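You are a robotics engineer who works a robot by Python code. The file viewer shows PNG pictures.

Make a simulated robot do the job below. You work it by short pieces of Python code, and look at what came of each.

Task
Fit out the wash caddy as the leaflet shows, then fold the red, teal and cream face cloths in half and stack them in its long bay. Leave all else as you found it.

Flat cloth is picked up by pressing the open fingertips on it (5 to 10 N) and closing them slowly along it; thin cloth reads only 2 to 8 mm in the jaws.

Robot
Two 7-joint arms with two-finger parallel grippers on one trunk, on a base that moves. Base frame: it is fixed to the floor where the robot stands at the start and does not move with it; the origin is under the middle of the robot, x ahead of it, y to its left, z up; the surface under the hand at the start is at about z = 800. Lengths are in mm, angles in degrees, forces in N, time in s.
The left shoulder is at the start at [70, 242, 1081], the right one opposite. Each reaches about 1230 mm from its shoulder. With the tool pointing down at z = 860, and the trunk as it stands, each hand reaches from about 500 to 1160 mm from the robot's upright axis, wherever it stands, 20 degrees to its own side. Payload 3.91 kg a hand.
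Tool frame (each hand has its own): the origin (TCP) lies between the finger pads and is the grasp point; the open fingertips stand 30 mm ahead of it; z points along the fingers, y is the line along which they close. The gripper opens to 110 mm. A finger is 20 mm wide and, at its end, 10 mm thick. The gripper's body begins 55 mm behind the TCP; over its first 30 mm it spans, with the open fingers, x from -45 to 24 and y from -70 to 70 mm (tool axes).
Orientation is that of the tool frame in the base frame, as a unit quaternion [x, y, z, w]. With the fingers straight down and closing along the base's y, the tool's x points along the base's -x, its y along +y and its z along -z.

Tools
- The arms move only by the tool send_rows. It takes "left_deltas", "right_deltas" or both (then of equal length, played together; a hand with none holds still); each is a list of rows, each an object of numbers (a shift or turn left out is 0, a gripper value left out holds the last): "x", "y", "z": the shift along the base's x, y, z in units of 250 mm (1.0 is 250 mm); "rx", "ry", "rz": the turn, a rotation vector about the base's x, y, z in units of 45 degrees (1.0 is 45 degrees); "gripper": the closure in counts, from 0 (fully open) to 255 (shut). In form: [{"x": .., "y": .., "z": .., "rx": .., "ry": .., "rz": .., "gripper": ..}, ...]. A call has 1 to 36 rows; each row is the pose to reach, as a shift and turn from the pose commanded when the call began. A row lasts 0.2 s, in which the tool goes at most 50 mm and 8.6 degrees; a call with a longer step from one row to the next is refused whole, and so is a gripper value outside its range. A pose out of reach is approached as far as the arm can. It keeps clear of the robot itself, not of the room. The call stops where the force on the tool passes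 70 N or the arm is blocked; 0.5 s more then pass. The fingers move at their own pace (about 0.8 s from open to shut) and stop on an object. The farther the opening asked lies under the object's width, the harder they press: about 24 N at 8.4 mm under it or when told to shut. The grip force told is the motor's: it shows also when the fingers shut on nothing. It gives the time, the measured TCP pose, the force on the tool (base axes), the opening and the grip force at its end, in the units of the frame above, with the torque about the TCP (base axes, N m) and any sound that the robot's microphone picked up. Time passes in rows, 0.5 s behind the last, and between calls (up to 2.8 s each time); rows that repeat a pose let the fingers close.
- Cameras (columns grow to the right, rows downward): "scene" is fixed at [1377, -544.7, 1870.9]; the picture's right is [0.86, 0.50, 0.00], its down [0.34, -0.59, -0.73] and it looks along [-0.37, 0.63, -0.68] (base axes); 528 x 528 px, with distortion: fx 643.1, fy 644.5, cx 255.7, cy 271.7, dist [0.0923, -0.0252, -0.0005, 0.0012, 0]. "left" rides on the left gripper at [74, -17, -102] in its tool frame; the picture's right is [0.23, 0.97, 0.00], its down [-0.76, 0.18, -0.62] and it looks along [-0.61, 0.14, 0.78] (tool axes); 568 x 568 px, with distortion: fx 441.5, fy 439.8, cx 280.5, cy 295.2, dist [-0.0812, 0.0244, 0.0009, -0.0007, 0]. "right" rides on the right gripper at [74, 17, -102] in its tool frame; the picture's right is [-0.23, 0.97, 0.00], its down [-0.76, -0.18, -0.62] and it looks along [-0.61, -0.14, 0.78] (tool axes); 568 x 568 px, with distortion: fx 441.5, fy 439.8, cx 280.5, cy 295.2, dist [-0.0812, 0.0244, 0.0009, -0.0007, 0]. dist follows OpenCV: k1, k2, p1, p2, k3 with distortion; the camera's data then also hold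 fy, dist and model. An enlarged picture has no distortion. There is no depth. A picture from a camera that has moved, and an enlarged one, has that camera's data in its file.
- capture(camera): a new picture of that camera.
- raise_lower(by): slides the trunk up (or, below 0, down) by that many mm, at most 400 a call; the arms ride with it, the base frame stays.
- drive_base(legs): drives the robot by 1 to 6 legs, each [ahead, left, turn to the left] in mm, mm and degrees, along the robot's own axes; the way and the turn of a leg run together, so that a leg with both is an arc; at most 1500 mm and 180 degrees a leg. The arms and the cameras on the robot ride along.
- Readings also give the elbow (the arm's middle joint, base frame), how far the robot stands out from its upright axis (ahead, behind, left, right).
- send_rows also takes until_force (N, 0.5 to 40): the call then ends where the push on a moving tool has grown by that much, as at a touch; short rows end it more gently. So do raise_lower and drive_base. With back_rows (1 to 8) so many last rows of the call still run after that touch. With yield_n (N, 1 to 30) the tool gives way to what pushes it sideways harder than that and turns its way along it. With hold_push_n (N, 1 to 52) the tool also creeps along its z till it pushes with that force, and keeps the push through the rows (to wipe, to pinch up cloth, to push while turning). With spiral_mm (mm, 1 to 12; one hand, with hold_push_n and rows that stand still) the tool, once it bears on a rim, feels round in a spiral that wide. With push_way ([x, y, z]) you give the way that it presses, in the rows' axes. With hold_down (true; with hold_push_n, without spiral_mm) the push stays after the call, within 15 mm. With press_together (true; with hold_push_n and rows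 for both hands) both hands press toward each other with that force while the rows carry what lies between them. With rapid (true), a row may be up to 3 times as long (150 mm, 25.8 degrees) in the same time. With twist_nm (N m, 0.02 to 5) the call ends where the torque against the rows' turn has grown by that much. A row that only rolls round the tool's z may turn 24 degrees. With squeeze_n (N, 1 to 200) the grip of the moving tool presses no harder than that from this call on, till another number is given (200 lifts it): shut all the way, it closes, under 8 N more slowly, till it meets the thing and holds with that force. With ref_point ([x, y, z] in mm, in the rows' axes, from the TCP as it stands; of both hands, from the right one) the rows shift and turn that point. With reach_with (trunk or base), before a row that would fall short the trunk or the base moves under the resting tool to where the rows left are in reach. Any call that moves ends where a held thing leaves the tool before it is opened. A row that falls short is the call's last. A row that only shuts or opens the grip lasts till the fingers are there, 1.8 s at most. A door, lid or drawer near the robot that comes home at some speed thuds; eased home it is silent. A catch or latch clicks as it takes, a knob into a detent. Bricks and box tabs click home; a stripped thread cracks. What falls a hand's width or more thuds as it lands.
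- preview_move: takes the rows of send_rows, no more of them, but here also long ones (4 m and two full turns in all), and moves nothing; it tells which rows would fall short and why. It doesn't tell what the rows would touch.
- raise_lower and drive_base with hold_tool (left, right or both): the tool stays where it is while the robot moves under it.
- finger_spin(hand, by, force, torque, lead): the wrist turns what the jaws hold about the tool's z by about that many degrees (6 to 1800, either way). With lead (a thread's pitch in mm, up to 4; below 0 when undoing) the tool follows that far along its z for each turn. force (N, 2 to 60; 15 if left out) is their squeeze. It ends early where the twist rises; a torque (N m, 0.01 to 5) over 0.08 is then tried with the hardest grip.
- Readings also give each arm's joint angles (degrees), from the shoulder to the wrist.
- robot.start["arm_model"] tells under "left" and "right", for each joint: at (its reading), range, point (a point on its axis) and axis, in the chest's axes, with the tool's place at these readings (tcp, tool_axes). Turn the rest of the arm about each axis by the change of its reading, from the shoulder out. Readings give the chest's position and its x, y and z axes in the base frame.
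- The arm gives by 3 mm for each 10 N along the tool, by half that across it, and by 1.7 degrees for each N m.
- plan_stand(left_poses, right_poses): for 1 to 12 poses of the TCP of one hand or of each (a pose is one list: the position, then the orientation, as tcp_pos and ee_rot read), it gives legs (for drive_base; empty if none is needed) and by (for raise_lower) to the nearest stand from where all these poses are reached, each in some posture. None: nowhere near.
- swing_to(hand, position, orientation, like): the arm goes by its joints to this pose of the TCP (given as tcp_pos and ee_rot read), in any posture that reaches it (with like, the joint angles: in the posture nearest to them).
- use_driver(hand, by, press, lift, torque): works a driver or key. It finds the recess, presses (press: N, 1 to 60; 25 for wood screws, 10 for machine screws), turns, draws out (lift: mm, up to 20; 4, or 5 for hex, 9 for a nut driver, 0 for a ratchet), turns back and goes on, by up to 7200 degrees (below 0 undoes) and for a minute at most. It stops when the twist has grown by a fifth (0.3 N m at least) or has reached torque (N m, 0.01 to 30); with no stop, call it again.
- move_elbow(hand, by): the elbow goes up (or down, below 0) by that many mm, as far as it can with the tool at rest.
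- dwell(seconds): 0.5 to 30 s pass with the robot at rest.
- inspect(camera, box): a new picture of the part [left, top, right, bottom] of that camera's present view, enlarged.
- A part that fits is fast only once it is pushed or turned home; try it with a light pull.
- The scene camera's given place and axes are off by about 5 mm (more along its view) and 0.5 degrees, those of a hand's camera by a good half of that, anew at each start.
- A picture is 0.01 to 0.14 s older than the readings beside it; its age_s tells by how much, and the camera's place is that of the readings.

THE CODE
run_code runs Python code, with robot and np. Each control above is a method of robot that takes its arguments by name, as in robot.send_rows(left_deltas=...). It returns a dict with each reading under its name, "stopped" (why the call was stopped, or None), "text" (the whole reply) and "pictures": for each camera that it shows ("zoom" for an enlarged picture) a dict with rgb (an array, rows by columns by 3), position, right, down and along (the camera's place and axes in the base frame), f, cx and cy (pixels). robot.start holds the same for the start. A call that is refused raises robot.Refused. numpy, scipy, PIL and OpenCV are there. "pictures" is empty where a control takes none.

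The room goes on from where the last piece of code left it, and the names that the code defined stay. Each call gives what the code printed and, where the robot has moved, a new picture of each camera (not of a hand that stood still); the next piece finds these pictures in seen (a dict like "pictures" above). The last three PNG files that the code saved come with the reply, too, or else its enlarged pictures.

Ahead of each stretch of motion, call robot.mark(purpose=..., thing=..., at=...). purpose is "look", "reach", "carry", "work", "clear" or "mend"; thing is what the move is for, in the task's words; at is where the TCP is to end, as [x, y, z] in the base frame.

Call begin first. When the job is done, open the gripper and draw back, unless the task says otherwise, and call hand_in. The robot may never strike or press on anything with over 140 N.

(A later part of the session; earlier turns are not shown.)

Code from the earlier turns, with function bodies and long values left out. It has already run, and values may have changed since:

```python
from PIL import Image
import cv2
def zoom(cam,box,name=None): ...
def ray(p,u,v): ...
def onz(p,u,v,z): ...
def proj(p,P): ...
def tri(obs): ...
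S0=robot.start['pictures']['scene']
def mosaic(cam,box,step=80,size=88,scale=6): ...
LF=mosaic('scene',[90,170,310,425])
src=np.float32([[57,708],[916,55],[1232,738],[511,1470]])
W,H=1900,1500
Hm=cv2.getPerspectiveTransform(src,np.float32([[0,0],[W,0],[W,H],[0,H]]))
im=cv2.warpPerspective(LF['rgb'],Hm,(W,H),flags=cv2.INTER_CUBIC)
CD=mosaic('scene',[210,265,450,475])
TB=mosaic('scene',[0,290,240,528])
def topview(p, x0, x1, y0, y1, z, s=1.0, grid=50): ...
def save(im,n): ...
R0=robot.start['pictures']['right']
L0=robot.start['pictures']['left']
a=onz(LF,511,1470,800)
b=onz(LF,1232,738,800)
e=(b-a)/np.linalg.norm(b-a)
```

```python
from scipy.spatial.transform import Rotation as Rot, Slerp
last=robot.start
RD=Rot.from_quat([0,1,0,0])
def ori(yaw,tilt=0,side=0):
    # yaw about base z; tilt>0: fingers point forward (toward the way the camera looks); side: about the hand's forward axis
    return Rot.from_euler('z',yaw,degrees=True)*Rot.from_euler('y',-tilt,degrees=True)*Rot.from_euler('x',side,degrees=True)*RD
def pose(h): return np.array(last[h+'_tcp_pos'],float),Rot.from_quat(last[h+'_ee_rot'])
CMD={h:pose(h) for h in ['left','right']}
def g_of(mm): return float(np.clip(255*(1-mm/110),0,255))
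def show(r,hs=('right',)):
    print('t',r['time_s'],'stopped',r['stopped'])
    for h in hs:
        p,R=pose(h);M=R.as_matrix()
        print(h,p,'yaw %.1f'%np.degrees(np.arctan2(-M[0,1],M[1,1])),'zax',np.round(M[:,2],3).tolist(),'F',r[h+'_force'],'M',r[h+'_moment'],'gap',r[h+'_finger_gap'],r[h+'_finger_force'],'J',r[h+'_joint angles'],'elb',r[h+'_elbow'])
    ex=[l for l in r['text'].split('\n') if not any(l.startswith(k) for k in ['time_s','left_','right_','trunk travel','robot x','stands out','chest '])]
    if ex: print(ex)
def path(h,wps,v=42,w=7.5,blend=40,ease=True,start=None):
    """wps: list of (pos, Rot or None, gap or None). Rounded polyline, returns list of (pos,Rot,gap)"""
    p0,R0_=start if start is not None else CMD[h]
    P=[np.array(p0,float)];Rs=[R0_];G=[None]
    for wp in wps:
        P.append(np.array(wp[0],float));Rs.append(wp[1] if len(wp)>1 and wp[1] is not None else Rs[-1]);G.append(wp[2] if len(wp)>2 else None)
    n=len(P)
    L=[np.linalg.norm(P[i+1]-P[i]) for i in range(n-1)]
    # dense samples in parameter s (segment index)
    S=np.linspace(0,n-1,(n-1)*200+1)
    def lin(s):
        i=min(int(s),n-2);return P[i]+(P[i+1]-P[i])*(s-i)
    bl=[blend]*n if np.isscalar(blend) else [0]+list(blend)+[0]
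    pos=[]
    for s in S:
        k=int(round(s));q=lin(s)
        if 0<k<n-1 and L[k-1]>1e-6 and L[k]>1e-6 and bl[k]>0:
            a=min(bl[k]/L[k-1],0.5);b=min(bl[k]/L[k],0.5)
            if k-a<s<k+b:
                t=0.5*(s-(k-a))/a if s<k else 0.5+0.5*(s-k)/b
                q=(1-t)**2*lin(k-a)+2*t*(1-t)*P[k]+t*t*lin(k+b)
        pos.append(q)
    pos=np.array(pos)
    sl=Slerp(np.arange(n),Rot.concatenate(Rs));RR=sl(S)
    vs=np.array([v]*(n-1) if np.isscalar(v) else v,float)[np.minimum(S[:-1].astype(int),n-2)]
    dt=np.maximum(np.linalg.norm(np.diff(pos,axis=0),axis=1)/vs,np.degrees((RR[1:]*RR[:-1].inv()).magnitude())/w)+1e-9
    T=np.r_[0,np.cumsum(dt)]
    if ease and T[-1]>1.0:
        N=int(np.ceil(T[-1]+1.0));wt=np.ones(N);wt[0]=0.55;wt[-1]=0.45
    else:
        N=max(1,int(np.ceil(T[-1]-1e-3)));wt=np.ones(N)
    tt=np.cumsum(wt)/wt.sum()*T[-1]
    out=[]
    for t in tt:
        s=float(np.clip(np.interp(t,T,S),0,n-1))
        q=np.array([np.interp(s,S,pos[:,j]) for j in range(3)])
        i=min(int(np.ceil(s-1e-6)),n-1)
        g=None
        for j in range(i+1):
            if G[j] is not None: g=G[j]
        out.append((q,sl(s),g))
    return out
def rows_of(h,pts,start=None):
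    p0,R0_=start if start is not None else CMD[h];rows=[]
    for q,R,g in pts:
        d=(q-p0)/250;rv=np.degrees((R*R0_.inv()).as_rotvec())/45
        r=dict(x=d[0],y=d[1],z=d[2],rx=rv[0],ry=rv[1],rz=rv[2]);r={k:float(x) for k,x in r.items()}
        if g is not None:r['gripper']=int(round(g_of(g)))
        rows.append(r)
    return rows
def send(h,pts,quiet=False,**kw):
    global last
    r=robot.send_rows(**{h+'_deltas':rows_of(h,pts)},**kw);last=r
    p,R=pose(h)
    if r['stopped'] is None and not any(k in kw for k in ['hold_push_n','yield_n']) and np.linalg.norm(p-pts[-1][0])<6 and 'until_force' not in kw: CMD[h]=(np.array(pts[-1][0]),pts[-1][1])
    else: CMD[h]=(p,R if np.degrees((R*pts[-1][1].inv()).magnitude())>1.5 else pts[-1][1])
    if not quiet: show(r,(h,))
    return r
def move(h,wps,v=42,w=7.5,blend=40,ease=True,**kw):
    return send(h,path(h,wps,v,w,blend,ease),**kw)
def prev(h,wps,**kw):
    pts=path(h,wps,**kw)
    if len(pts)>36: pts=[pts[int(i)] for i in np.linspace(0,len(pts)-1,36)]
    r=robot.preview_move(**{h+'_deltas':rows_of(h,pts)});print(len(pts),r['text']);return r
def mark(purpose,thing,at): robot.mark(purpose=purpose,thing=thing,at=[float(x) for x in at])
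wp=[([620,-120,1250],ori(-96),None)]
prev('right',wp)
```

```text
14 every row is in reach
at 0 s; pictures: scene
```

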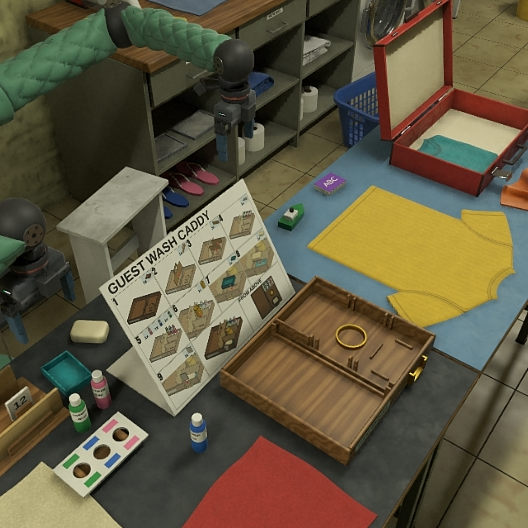

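```python
wp=[([650,-130,1270],ori(-96),None)]
mark('look','parts rack and face cloths',wp[-1][0])
r=move('right',wp)
```

```text
t 4.1 stopped None
right [ 648.6 -131.4 1271.3] yaw -95.9 zax [-0.004, -0.001, -1.0] F [0.0, 0.0, 0.0] M [-0.01, 0.01, 0.0] gap 110.0 0.0 J [122.1, 40.7, -87.3, 104.7, -59.8, 105.6, -15.2] elb [437.0, -567.0, 1313.0]
["right joints allow a turn about the tool's z of: [210.0, -160.0]"]
at 4 s; pictures: scene, right
```

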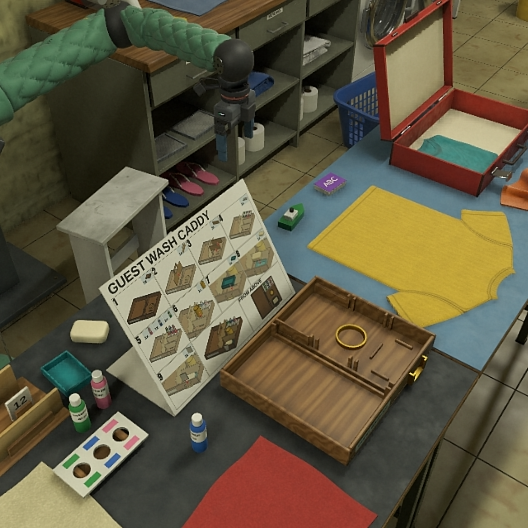

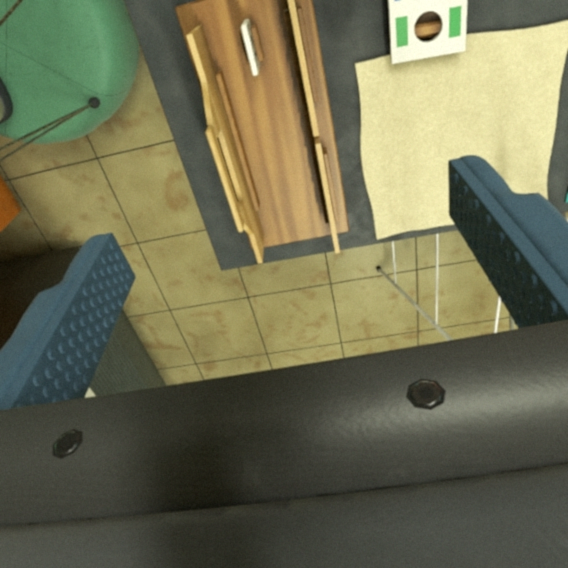

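```python
R1=seen['right'];S1=seen['scene']
R1m=mosaic('right',[100,0,568,300],step=100,size=120,scale=4)
save(R1m,'a.png')
save(topview(R1,200,1200,-700,100,802,1.2,100),'b.png')
save(mosaic('scene',[0,180,260,400],step=100,size=120,scale=5),'c.png')
```

```text
at 4 s; pictures: a.png, b.png, c.png
```

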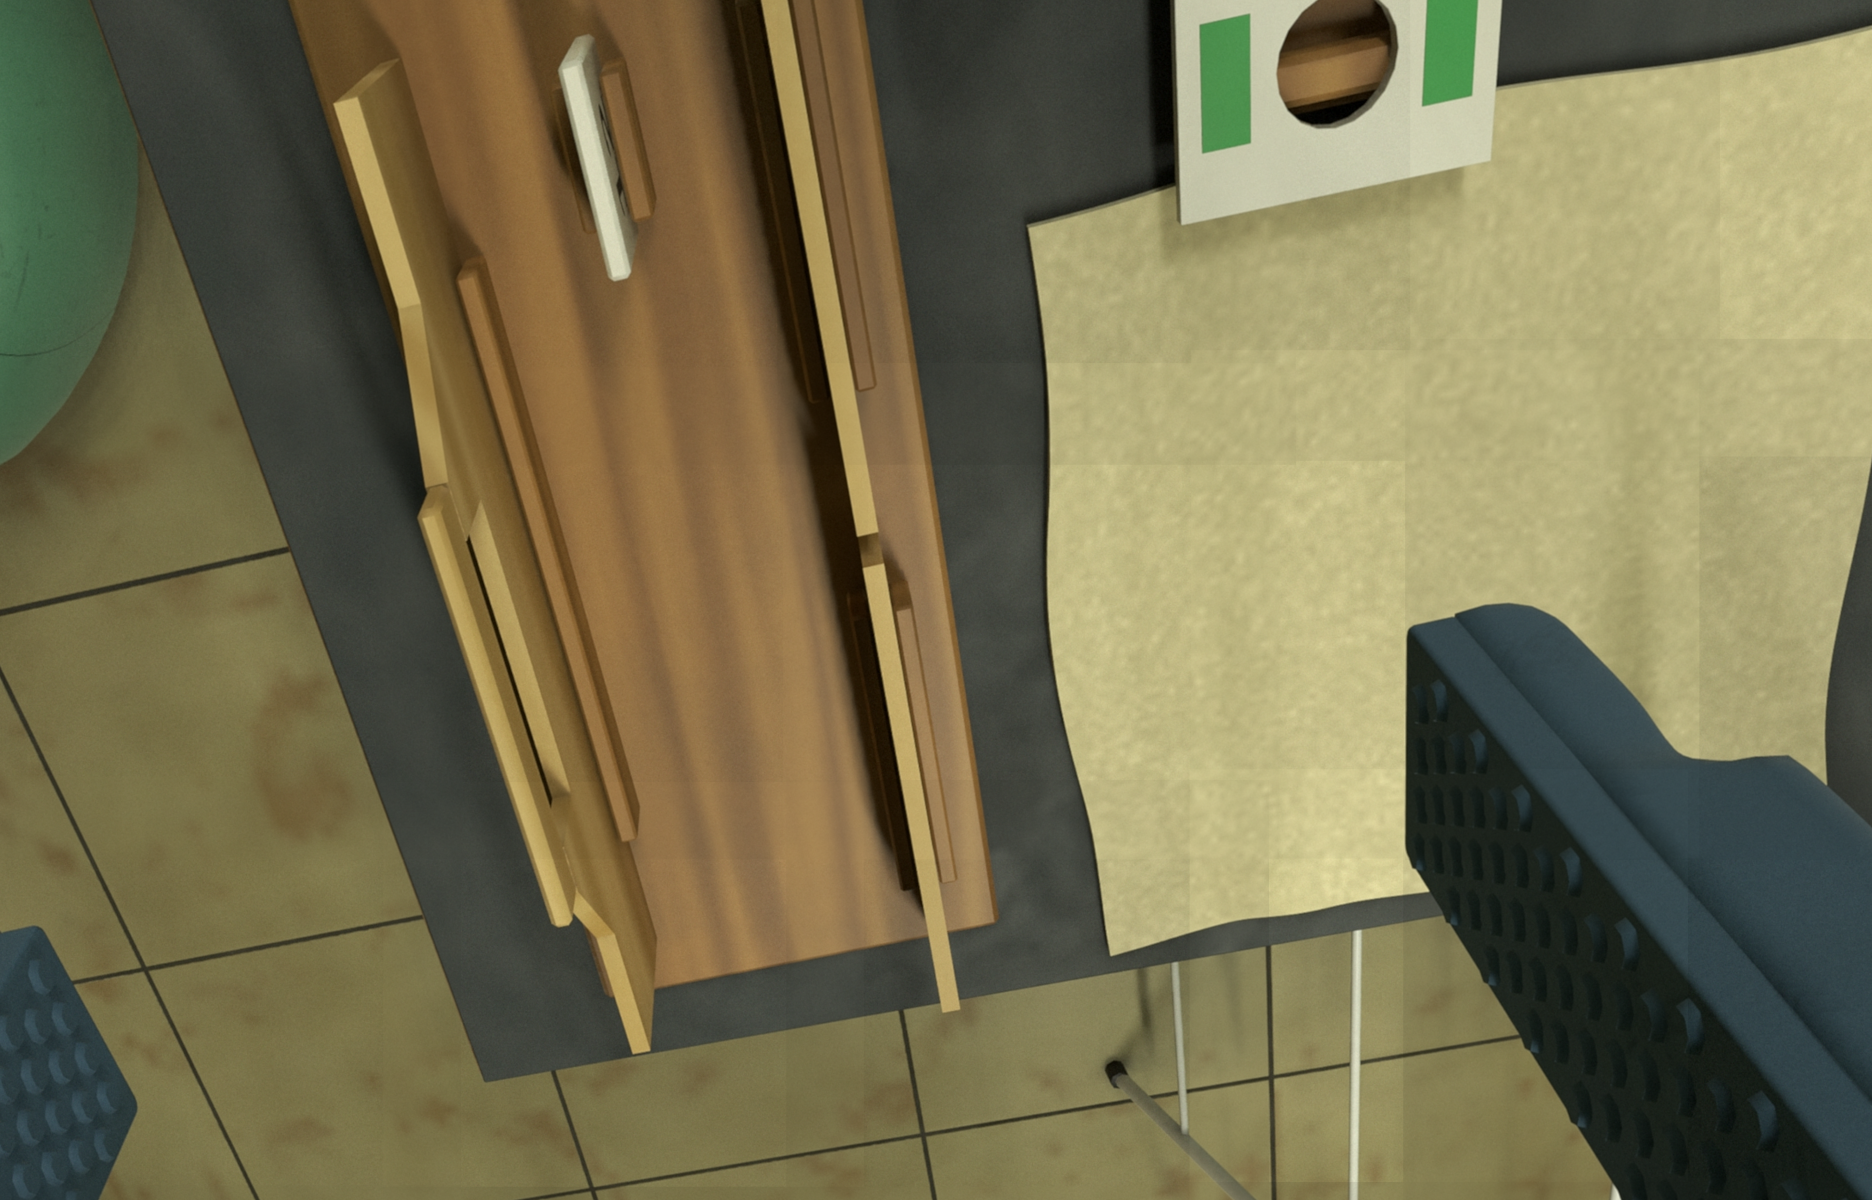

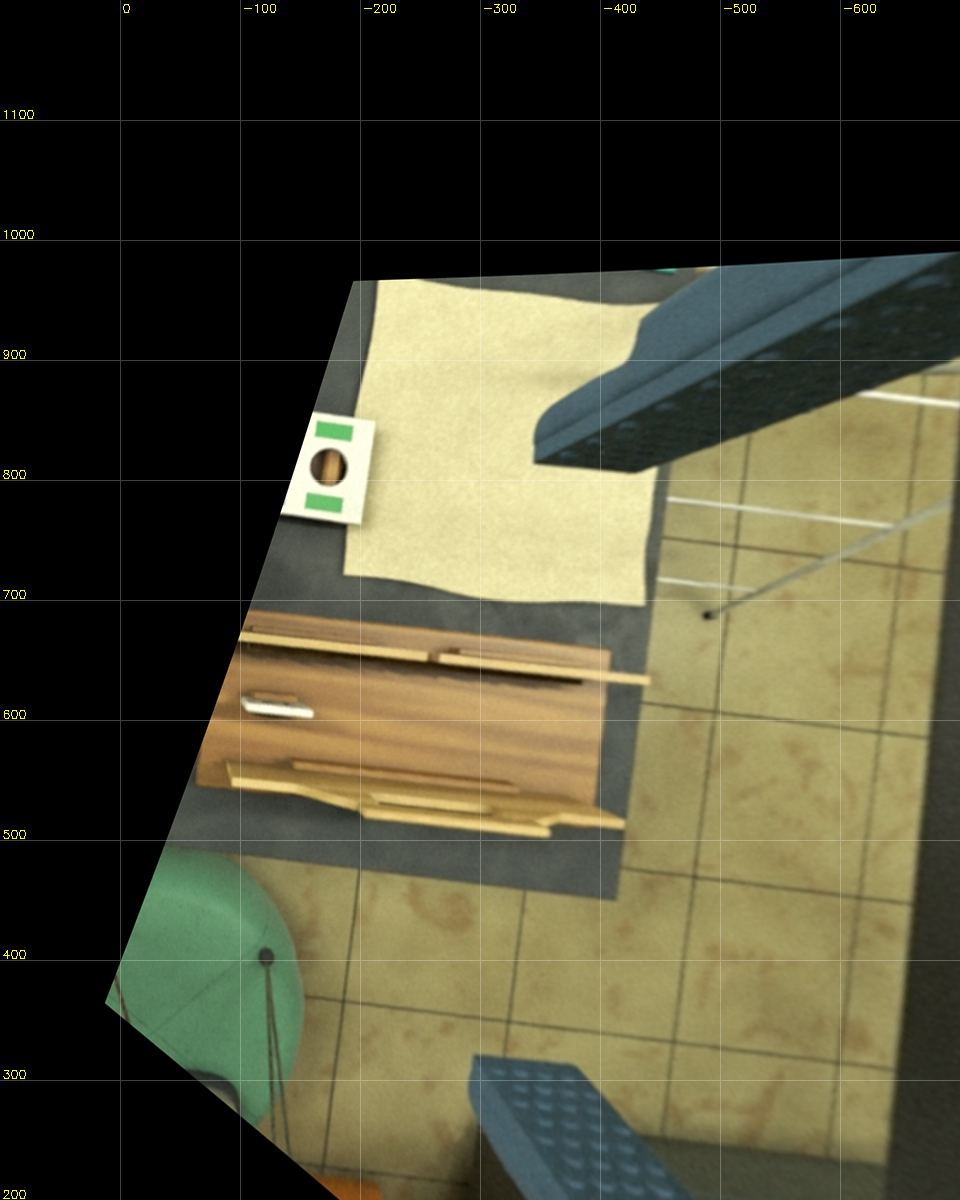

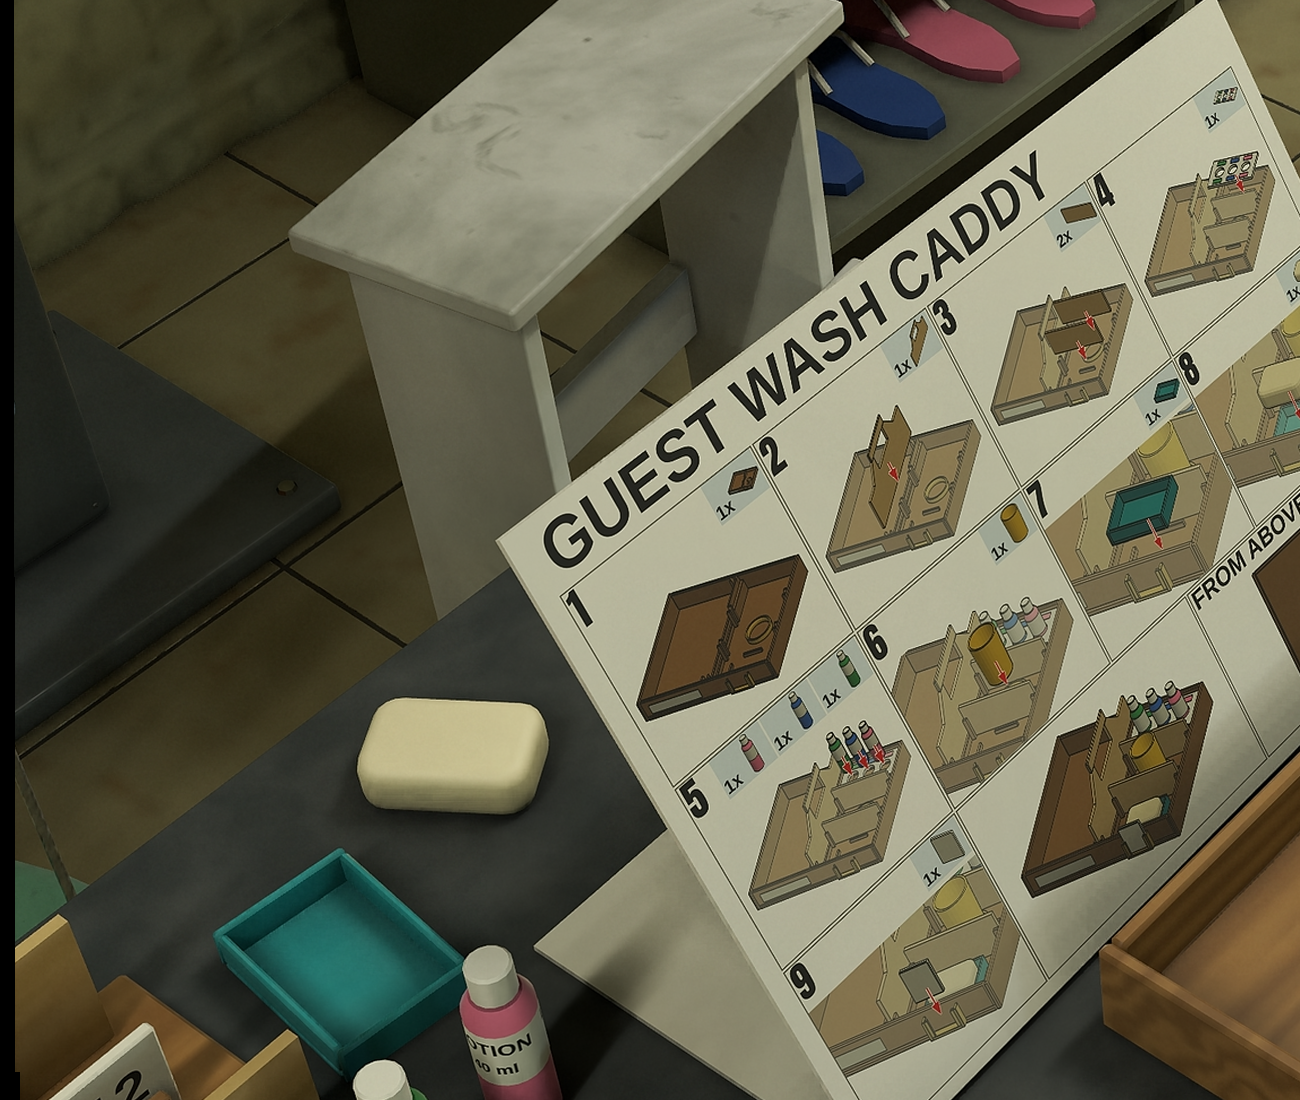

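```python
for z in [0,30,60,100,200]:
    print(z,[onz(S1,*uv,z) for uv in [(68,277),(10,242),(3,322),(21,281)]])
for z in [0,100,200,300,400,500]:
    print('green',z,onz(S1,3,352,z),onz(S1,14,361,z),[onz(R1,*uv,z) for uv in [(95,102),(135,40),(50,143),(5,100)]])
print(robot.start['text'])
save(topview(L0,400,1100,200,900,802,1.2,100),'a.png')
save(zoom('right',[0,0,260,260]),'b.png')
save(topview(R1,-700,1500,-1600,200,0,0.5,200),'c.png')
```

```text
0 [array([-306.1,  774.1,    0. ]), array([-681.4,  817.9,    0. ]), array([-346.3,  455.1,    0. ]), array([-456.4,  658.6,    0. ])]
30 [array([-279.2,  752.9,   30. ]), array([-648.4,  796.1,   30. ]), array([-318.7,  439.1,   30. ]), array([-427. ,  639.3,   30. ])]
60 [array([-252.2,  731.8,   60. ]), array([-615.3,  774.2,   60. ]), array([-291.,  423.,   60.]), array([-397.6,  620. ,   60. ])]
100 [array([-216.2,  703.6,  100. ]), array([-571.3,  745.1,  100. ]), array([-254.2,  401.7,  100. ]), array([-358.4,  594.2,  100. ])]
200 [array([-126.2,  633.1,  200. ]), array([-461.3,  672.3,  200. ]), array([-162.1,  348.2,  200. ]), array([-260.4,  529.9,  200. ])]
green 0 [-232.3  346.2    0. ] [-165.5  335.1   -0. ] [array([  27.2, -209. ,    0. ]), array([ 226.8, -102. ,    0. ]), array([-181.4, -267.2,    0. ]), array([-230.8, -105.4,    0. ])]
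green 100 [-146.3  298.6  100. ] [-83.  288.1 100. ] [array([  74.2, -198.1,  100. ]), array([259.3, -99. , 100. ]), array([-119.2, -252.1,  100. ]), array([-165. , -102.1,  100. ])]
green 200 [-60.3 251.  200. ] [ -0.6 241.1 200. ] [array([ 121.3, -187.3,  200. ]), array([291.8, -95.9, 200. ]), array([ -57., -237.,  200.]), array([-99.2, -98.7, 200. ])]
green 300 [ 25.8 203.4 300. ] [ 81.9 194.  300. ] [array([ 168.3, -176.4,  300. ]), array([324.3, -92.8, 300. ]), array([   5.2, -221.9,  300. ]), array([-33.4, -95.4, 300. ])]
green 400 [111.8 155.7 400. ] [164.3 147.  400. ] [array([ 215.3, -165.5,  400. ]), array([356.8, -89.7, 400. ]), array([  67.4, -206.8,  400. ]), array([ 32.4, -92.1, 400. ])]
green 500 [197.8 108.1 500. ] [246.8 100.  500. ] [array([ 262.4, -154.7,  500. ]), array([389.3, -86.6, 500. ]), array([ 129.6, -191.7,  500. ]), array([ 98.2, -88.8, 500. ])]
time_s: 0.0
left_tcp_pos: [661.6, 597.7, 1049.9]
left_ee_rot: [0.0, 1.0, 0.0, -0.001]
left_force: [0.0, 0.0, 0.0]
left_moment: [0.0, 0.0, 0.0]
left_finger_gap: 110.0
left_finger_force: 0.1
left_joint angles: [132.8, 78.0, -121.0, 104.0, 100.4, -98.5, 24.4]
left_elbow: [188.0, 765.0, 1165.0]
right_tcp_pos: [639.9, -32.8, 1023.6]
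right_ee_rot: [0.0, 1.0, -0.001, -0.001]
right_force: [0.0, 0.0, 0.0]
right_moment: [0.0, 0.0, 0.0]
right_finger_gap: 110.0
right_finger_force: 0.2
right_joint angles: [97.7, 34.9, -83.0, 116.3, -79.5, 97.2, -97.5]
right_elbow: [530.0, -522.0, 1148.0]
trunk travel left (down, up): [-526.0, 414.0]
robot x, y, heading: [0.9, -4.1, 0.3]
stands out: [720.0, 270.0, 850.0, 600.0]
chest position: [9.0, 3.3, 1080.4]
chest axes: [[1.0, -0.0001, -0.0083], [0.0001, 1.0, -0.0031], [0.0083, 0.0031, 1.0]]
at 4 s; pictures: a.png, b.png, c.png
```

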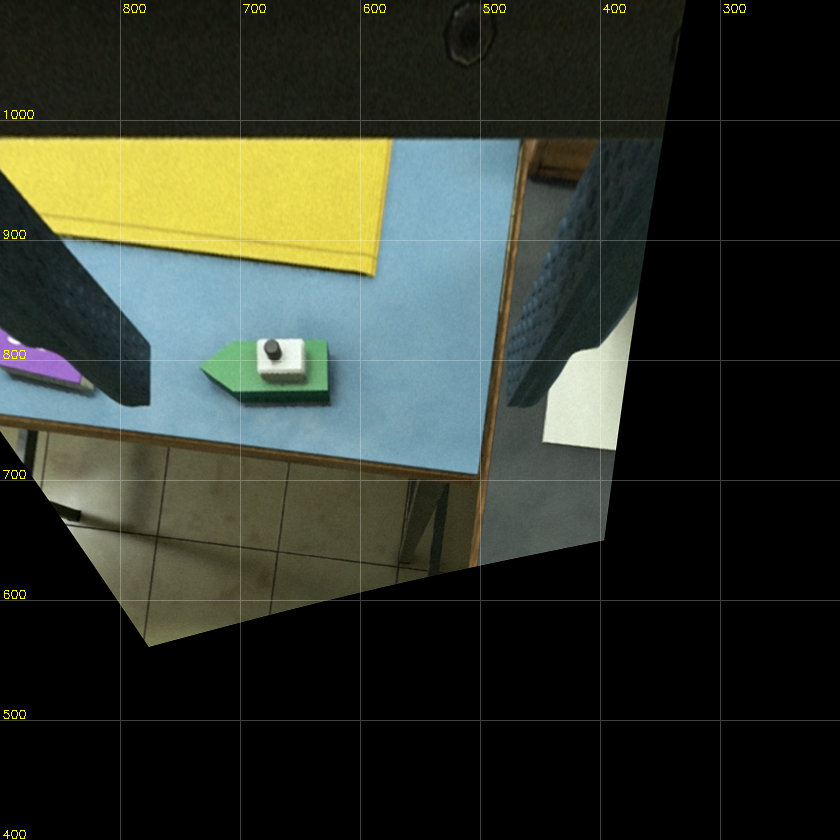

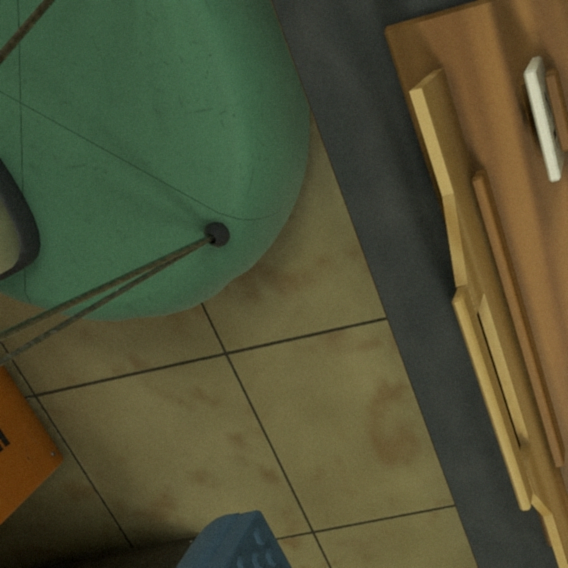

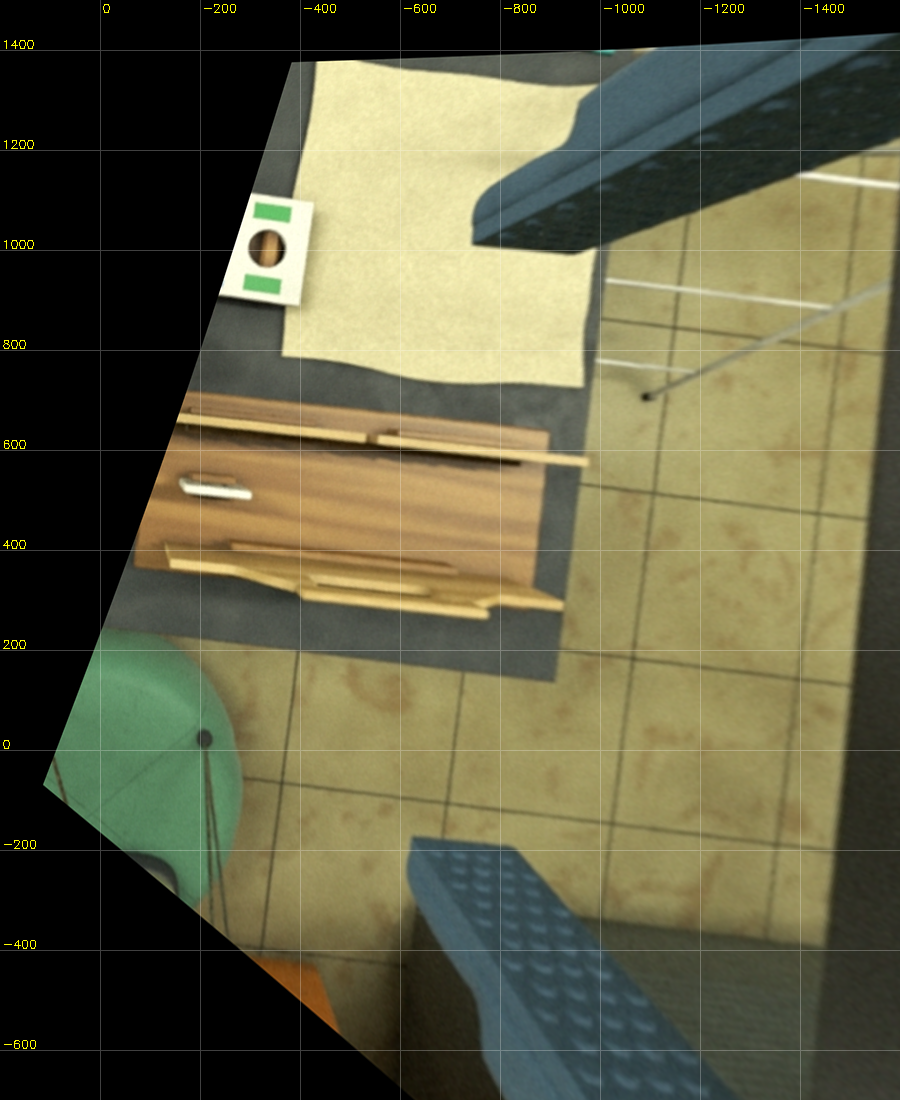

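```python
from scipy.optimize import least_squares
AM=robot.start['arm_model']
def fk(h,q,chestp=None,chestR=None):
    m=AM[h];T_R=np.eye(3);T_p=np.zeros(3);pts=[]
    for i in range(7):
        a=np.array(m['axis'][i]);a=a/np.linalg.norm(a);p=np.array(m['point'][i])
        pts.append(T_R@p+T_p)
        Ri=Rot.from_rotvec(a*np.radians(q[i]-m['at'][i])).as_matrix()
        T_p=T_R@(p-Ri@p)+T_p;T_R=T_R@Ri
    tcp=T_R@np.array(m['tcp'])+T_p;ax=T_R@np.array(m['tool_axes']).T
    pts=np.array(pts)
    if chestp is not None:
        tcp=chestR@tcp+chestp;ax=chestR@ax;pts=pts@chestR.T+chestp
    return tcp,ax,pts
def chest(r=None):
    r=r or last
    return np.array(r['chest position']),np.array(r['chest axes']).T
print(fk('right',last['right_joint angles'],*chest()),last['right_tcp_pos'],last['chest position'],last['chest axes'])
# caddy corners in CD (top of the walls, and bottoms)
b1=onz(CD,66,718,800);b2=onz(CD,815,1190,800)
print('bottom',b1,b2,np.linalg.norm(b2-b1),np.degrees(np.arctan2(*(b2-b1)[[1,0]])))
def height(p,uv,xy):
    o,d=ray(p,*uv);t=((np.array(xy[:2])-o[:2])@d[:2])/(d[:2]@d[:2]);return o+t*d
print(height(CD,(61,630),b1),height(CD,(832,1107),b2))
for n,uv in dict(nr=(61,630),fr=(832,1107),nl=(636,64),fl=(1346,415)).items(): print(n,onz(CD,*uv,846))
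crop=lambda p,b,s=3:cv2.resize(p['rgb'][b[1]:b[3],b[0]:b[2]],None,fx=s,fy=s,interpolation=cv2.INTER_CUBIC)
save(crop(CD,(330,280,730,560),4),'a.png');save(crop(CD,(780,420,1360,860),3),'b.png');save(crop(CD,(590,40,1150,420),3),'c.png')
```

```text
(array([ 638.2, -135.7, 1277.1]), array([[ 0.1,  1. ,  0. ],
       [ 1. , -0.1,  0. ],
       [ 0. ,  0. , -1. ]]), array([[  69.4, -156.5, 1081.1],
       [  69.4, -243.1, 1081. ],
       [ 173.6, -349. , 1146.3],
       [ 436.2, -567.8, 1313.3],
       [ 519.5, -440.7, 1374.8],
       [ 637.1, -135.9, 1467.1],
       [ 637.5, -135.9, 1412.1]])) [648.6, -131.4, 1271.3] [8.4, 2.7, 1080.4] [[1.0, -0.0001, -0.0078], [0.0001, 1.0, -0.0025], [0.0078, 0.0025, 1.0]]
bottom [906.  122.5 800. ] [1202.9   86.6  800. ] 299.1100473976199 -6.8913352732866535
[906.1 122.5 848. ] [1203.5   86.7  847.3]
nr [905.2 123.8 846. ]
fr [1203.3   87.5  846. ]
nl [948.8 470.3 846. ]
fl [1246.4  433.6  846. ]
at 4 s; pictures: a.png, b.png, c.png
```

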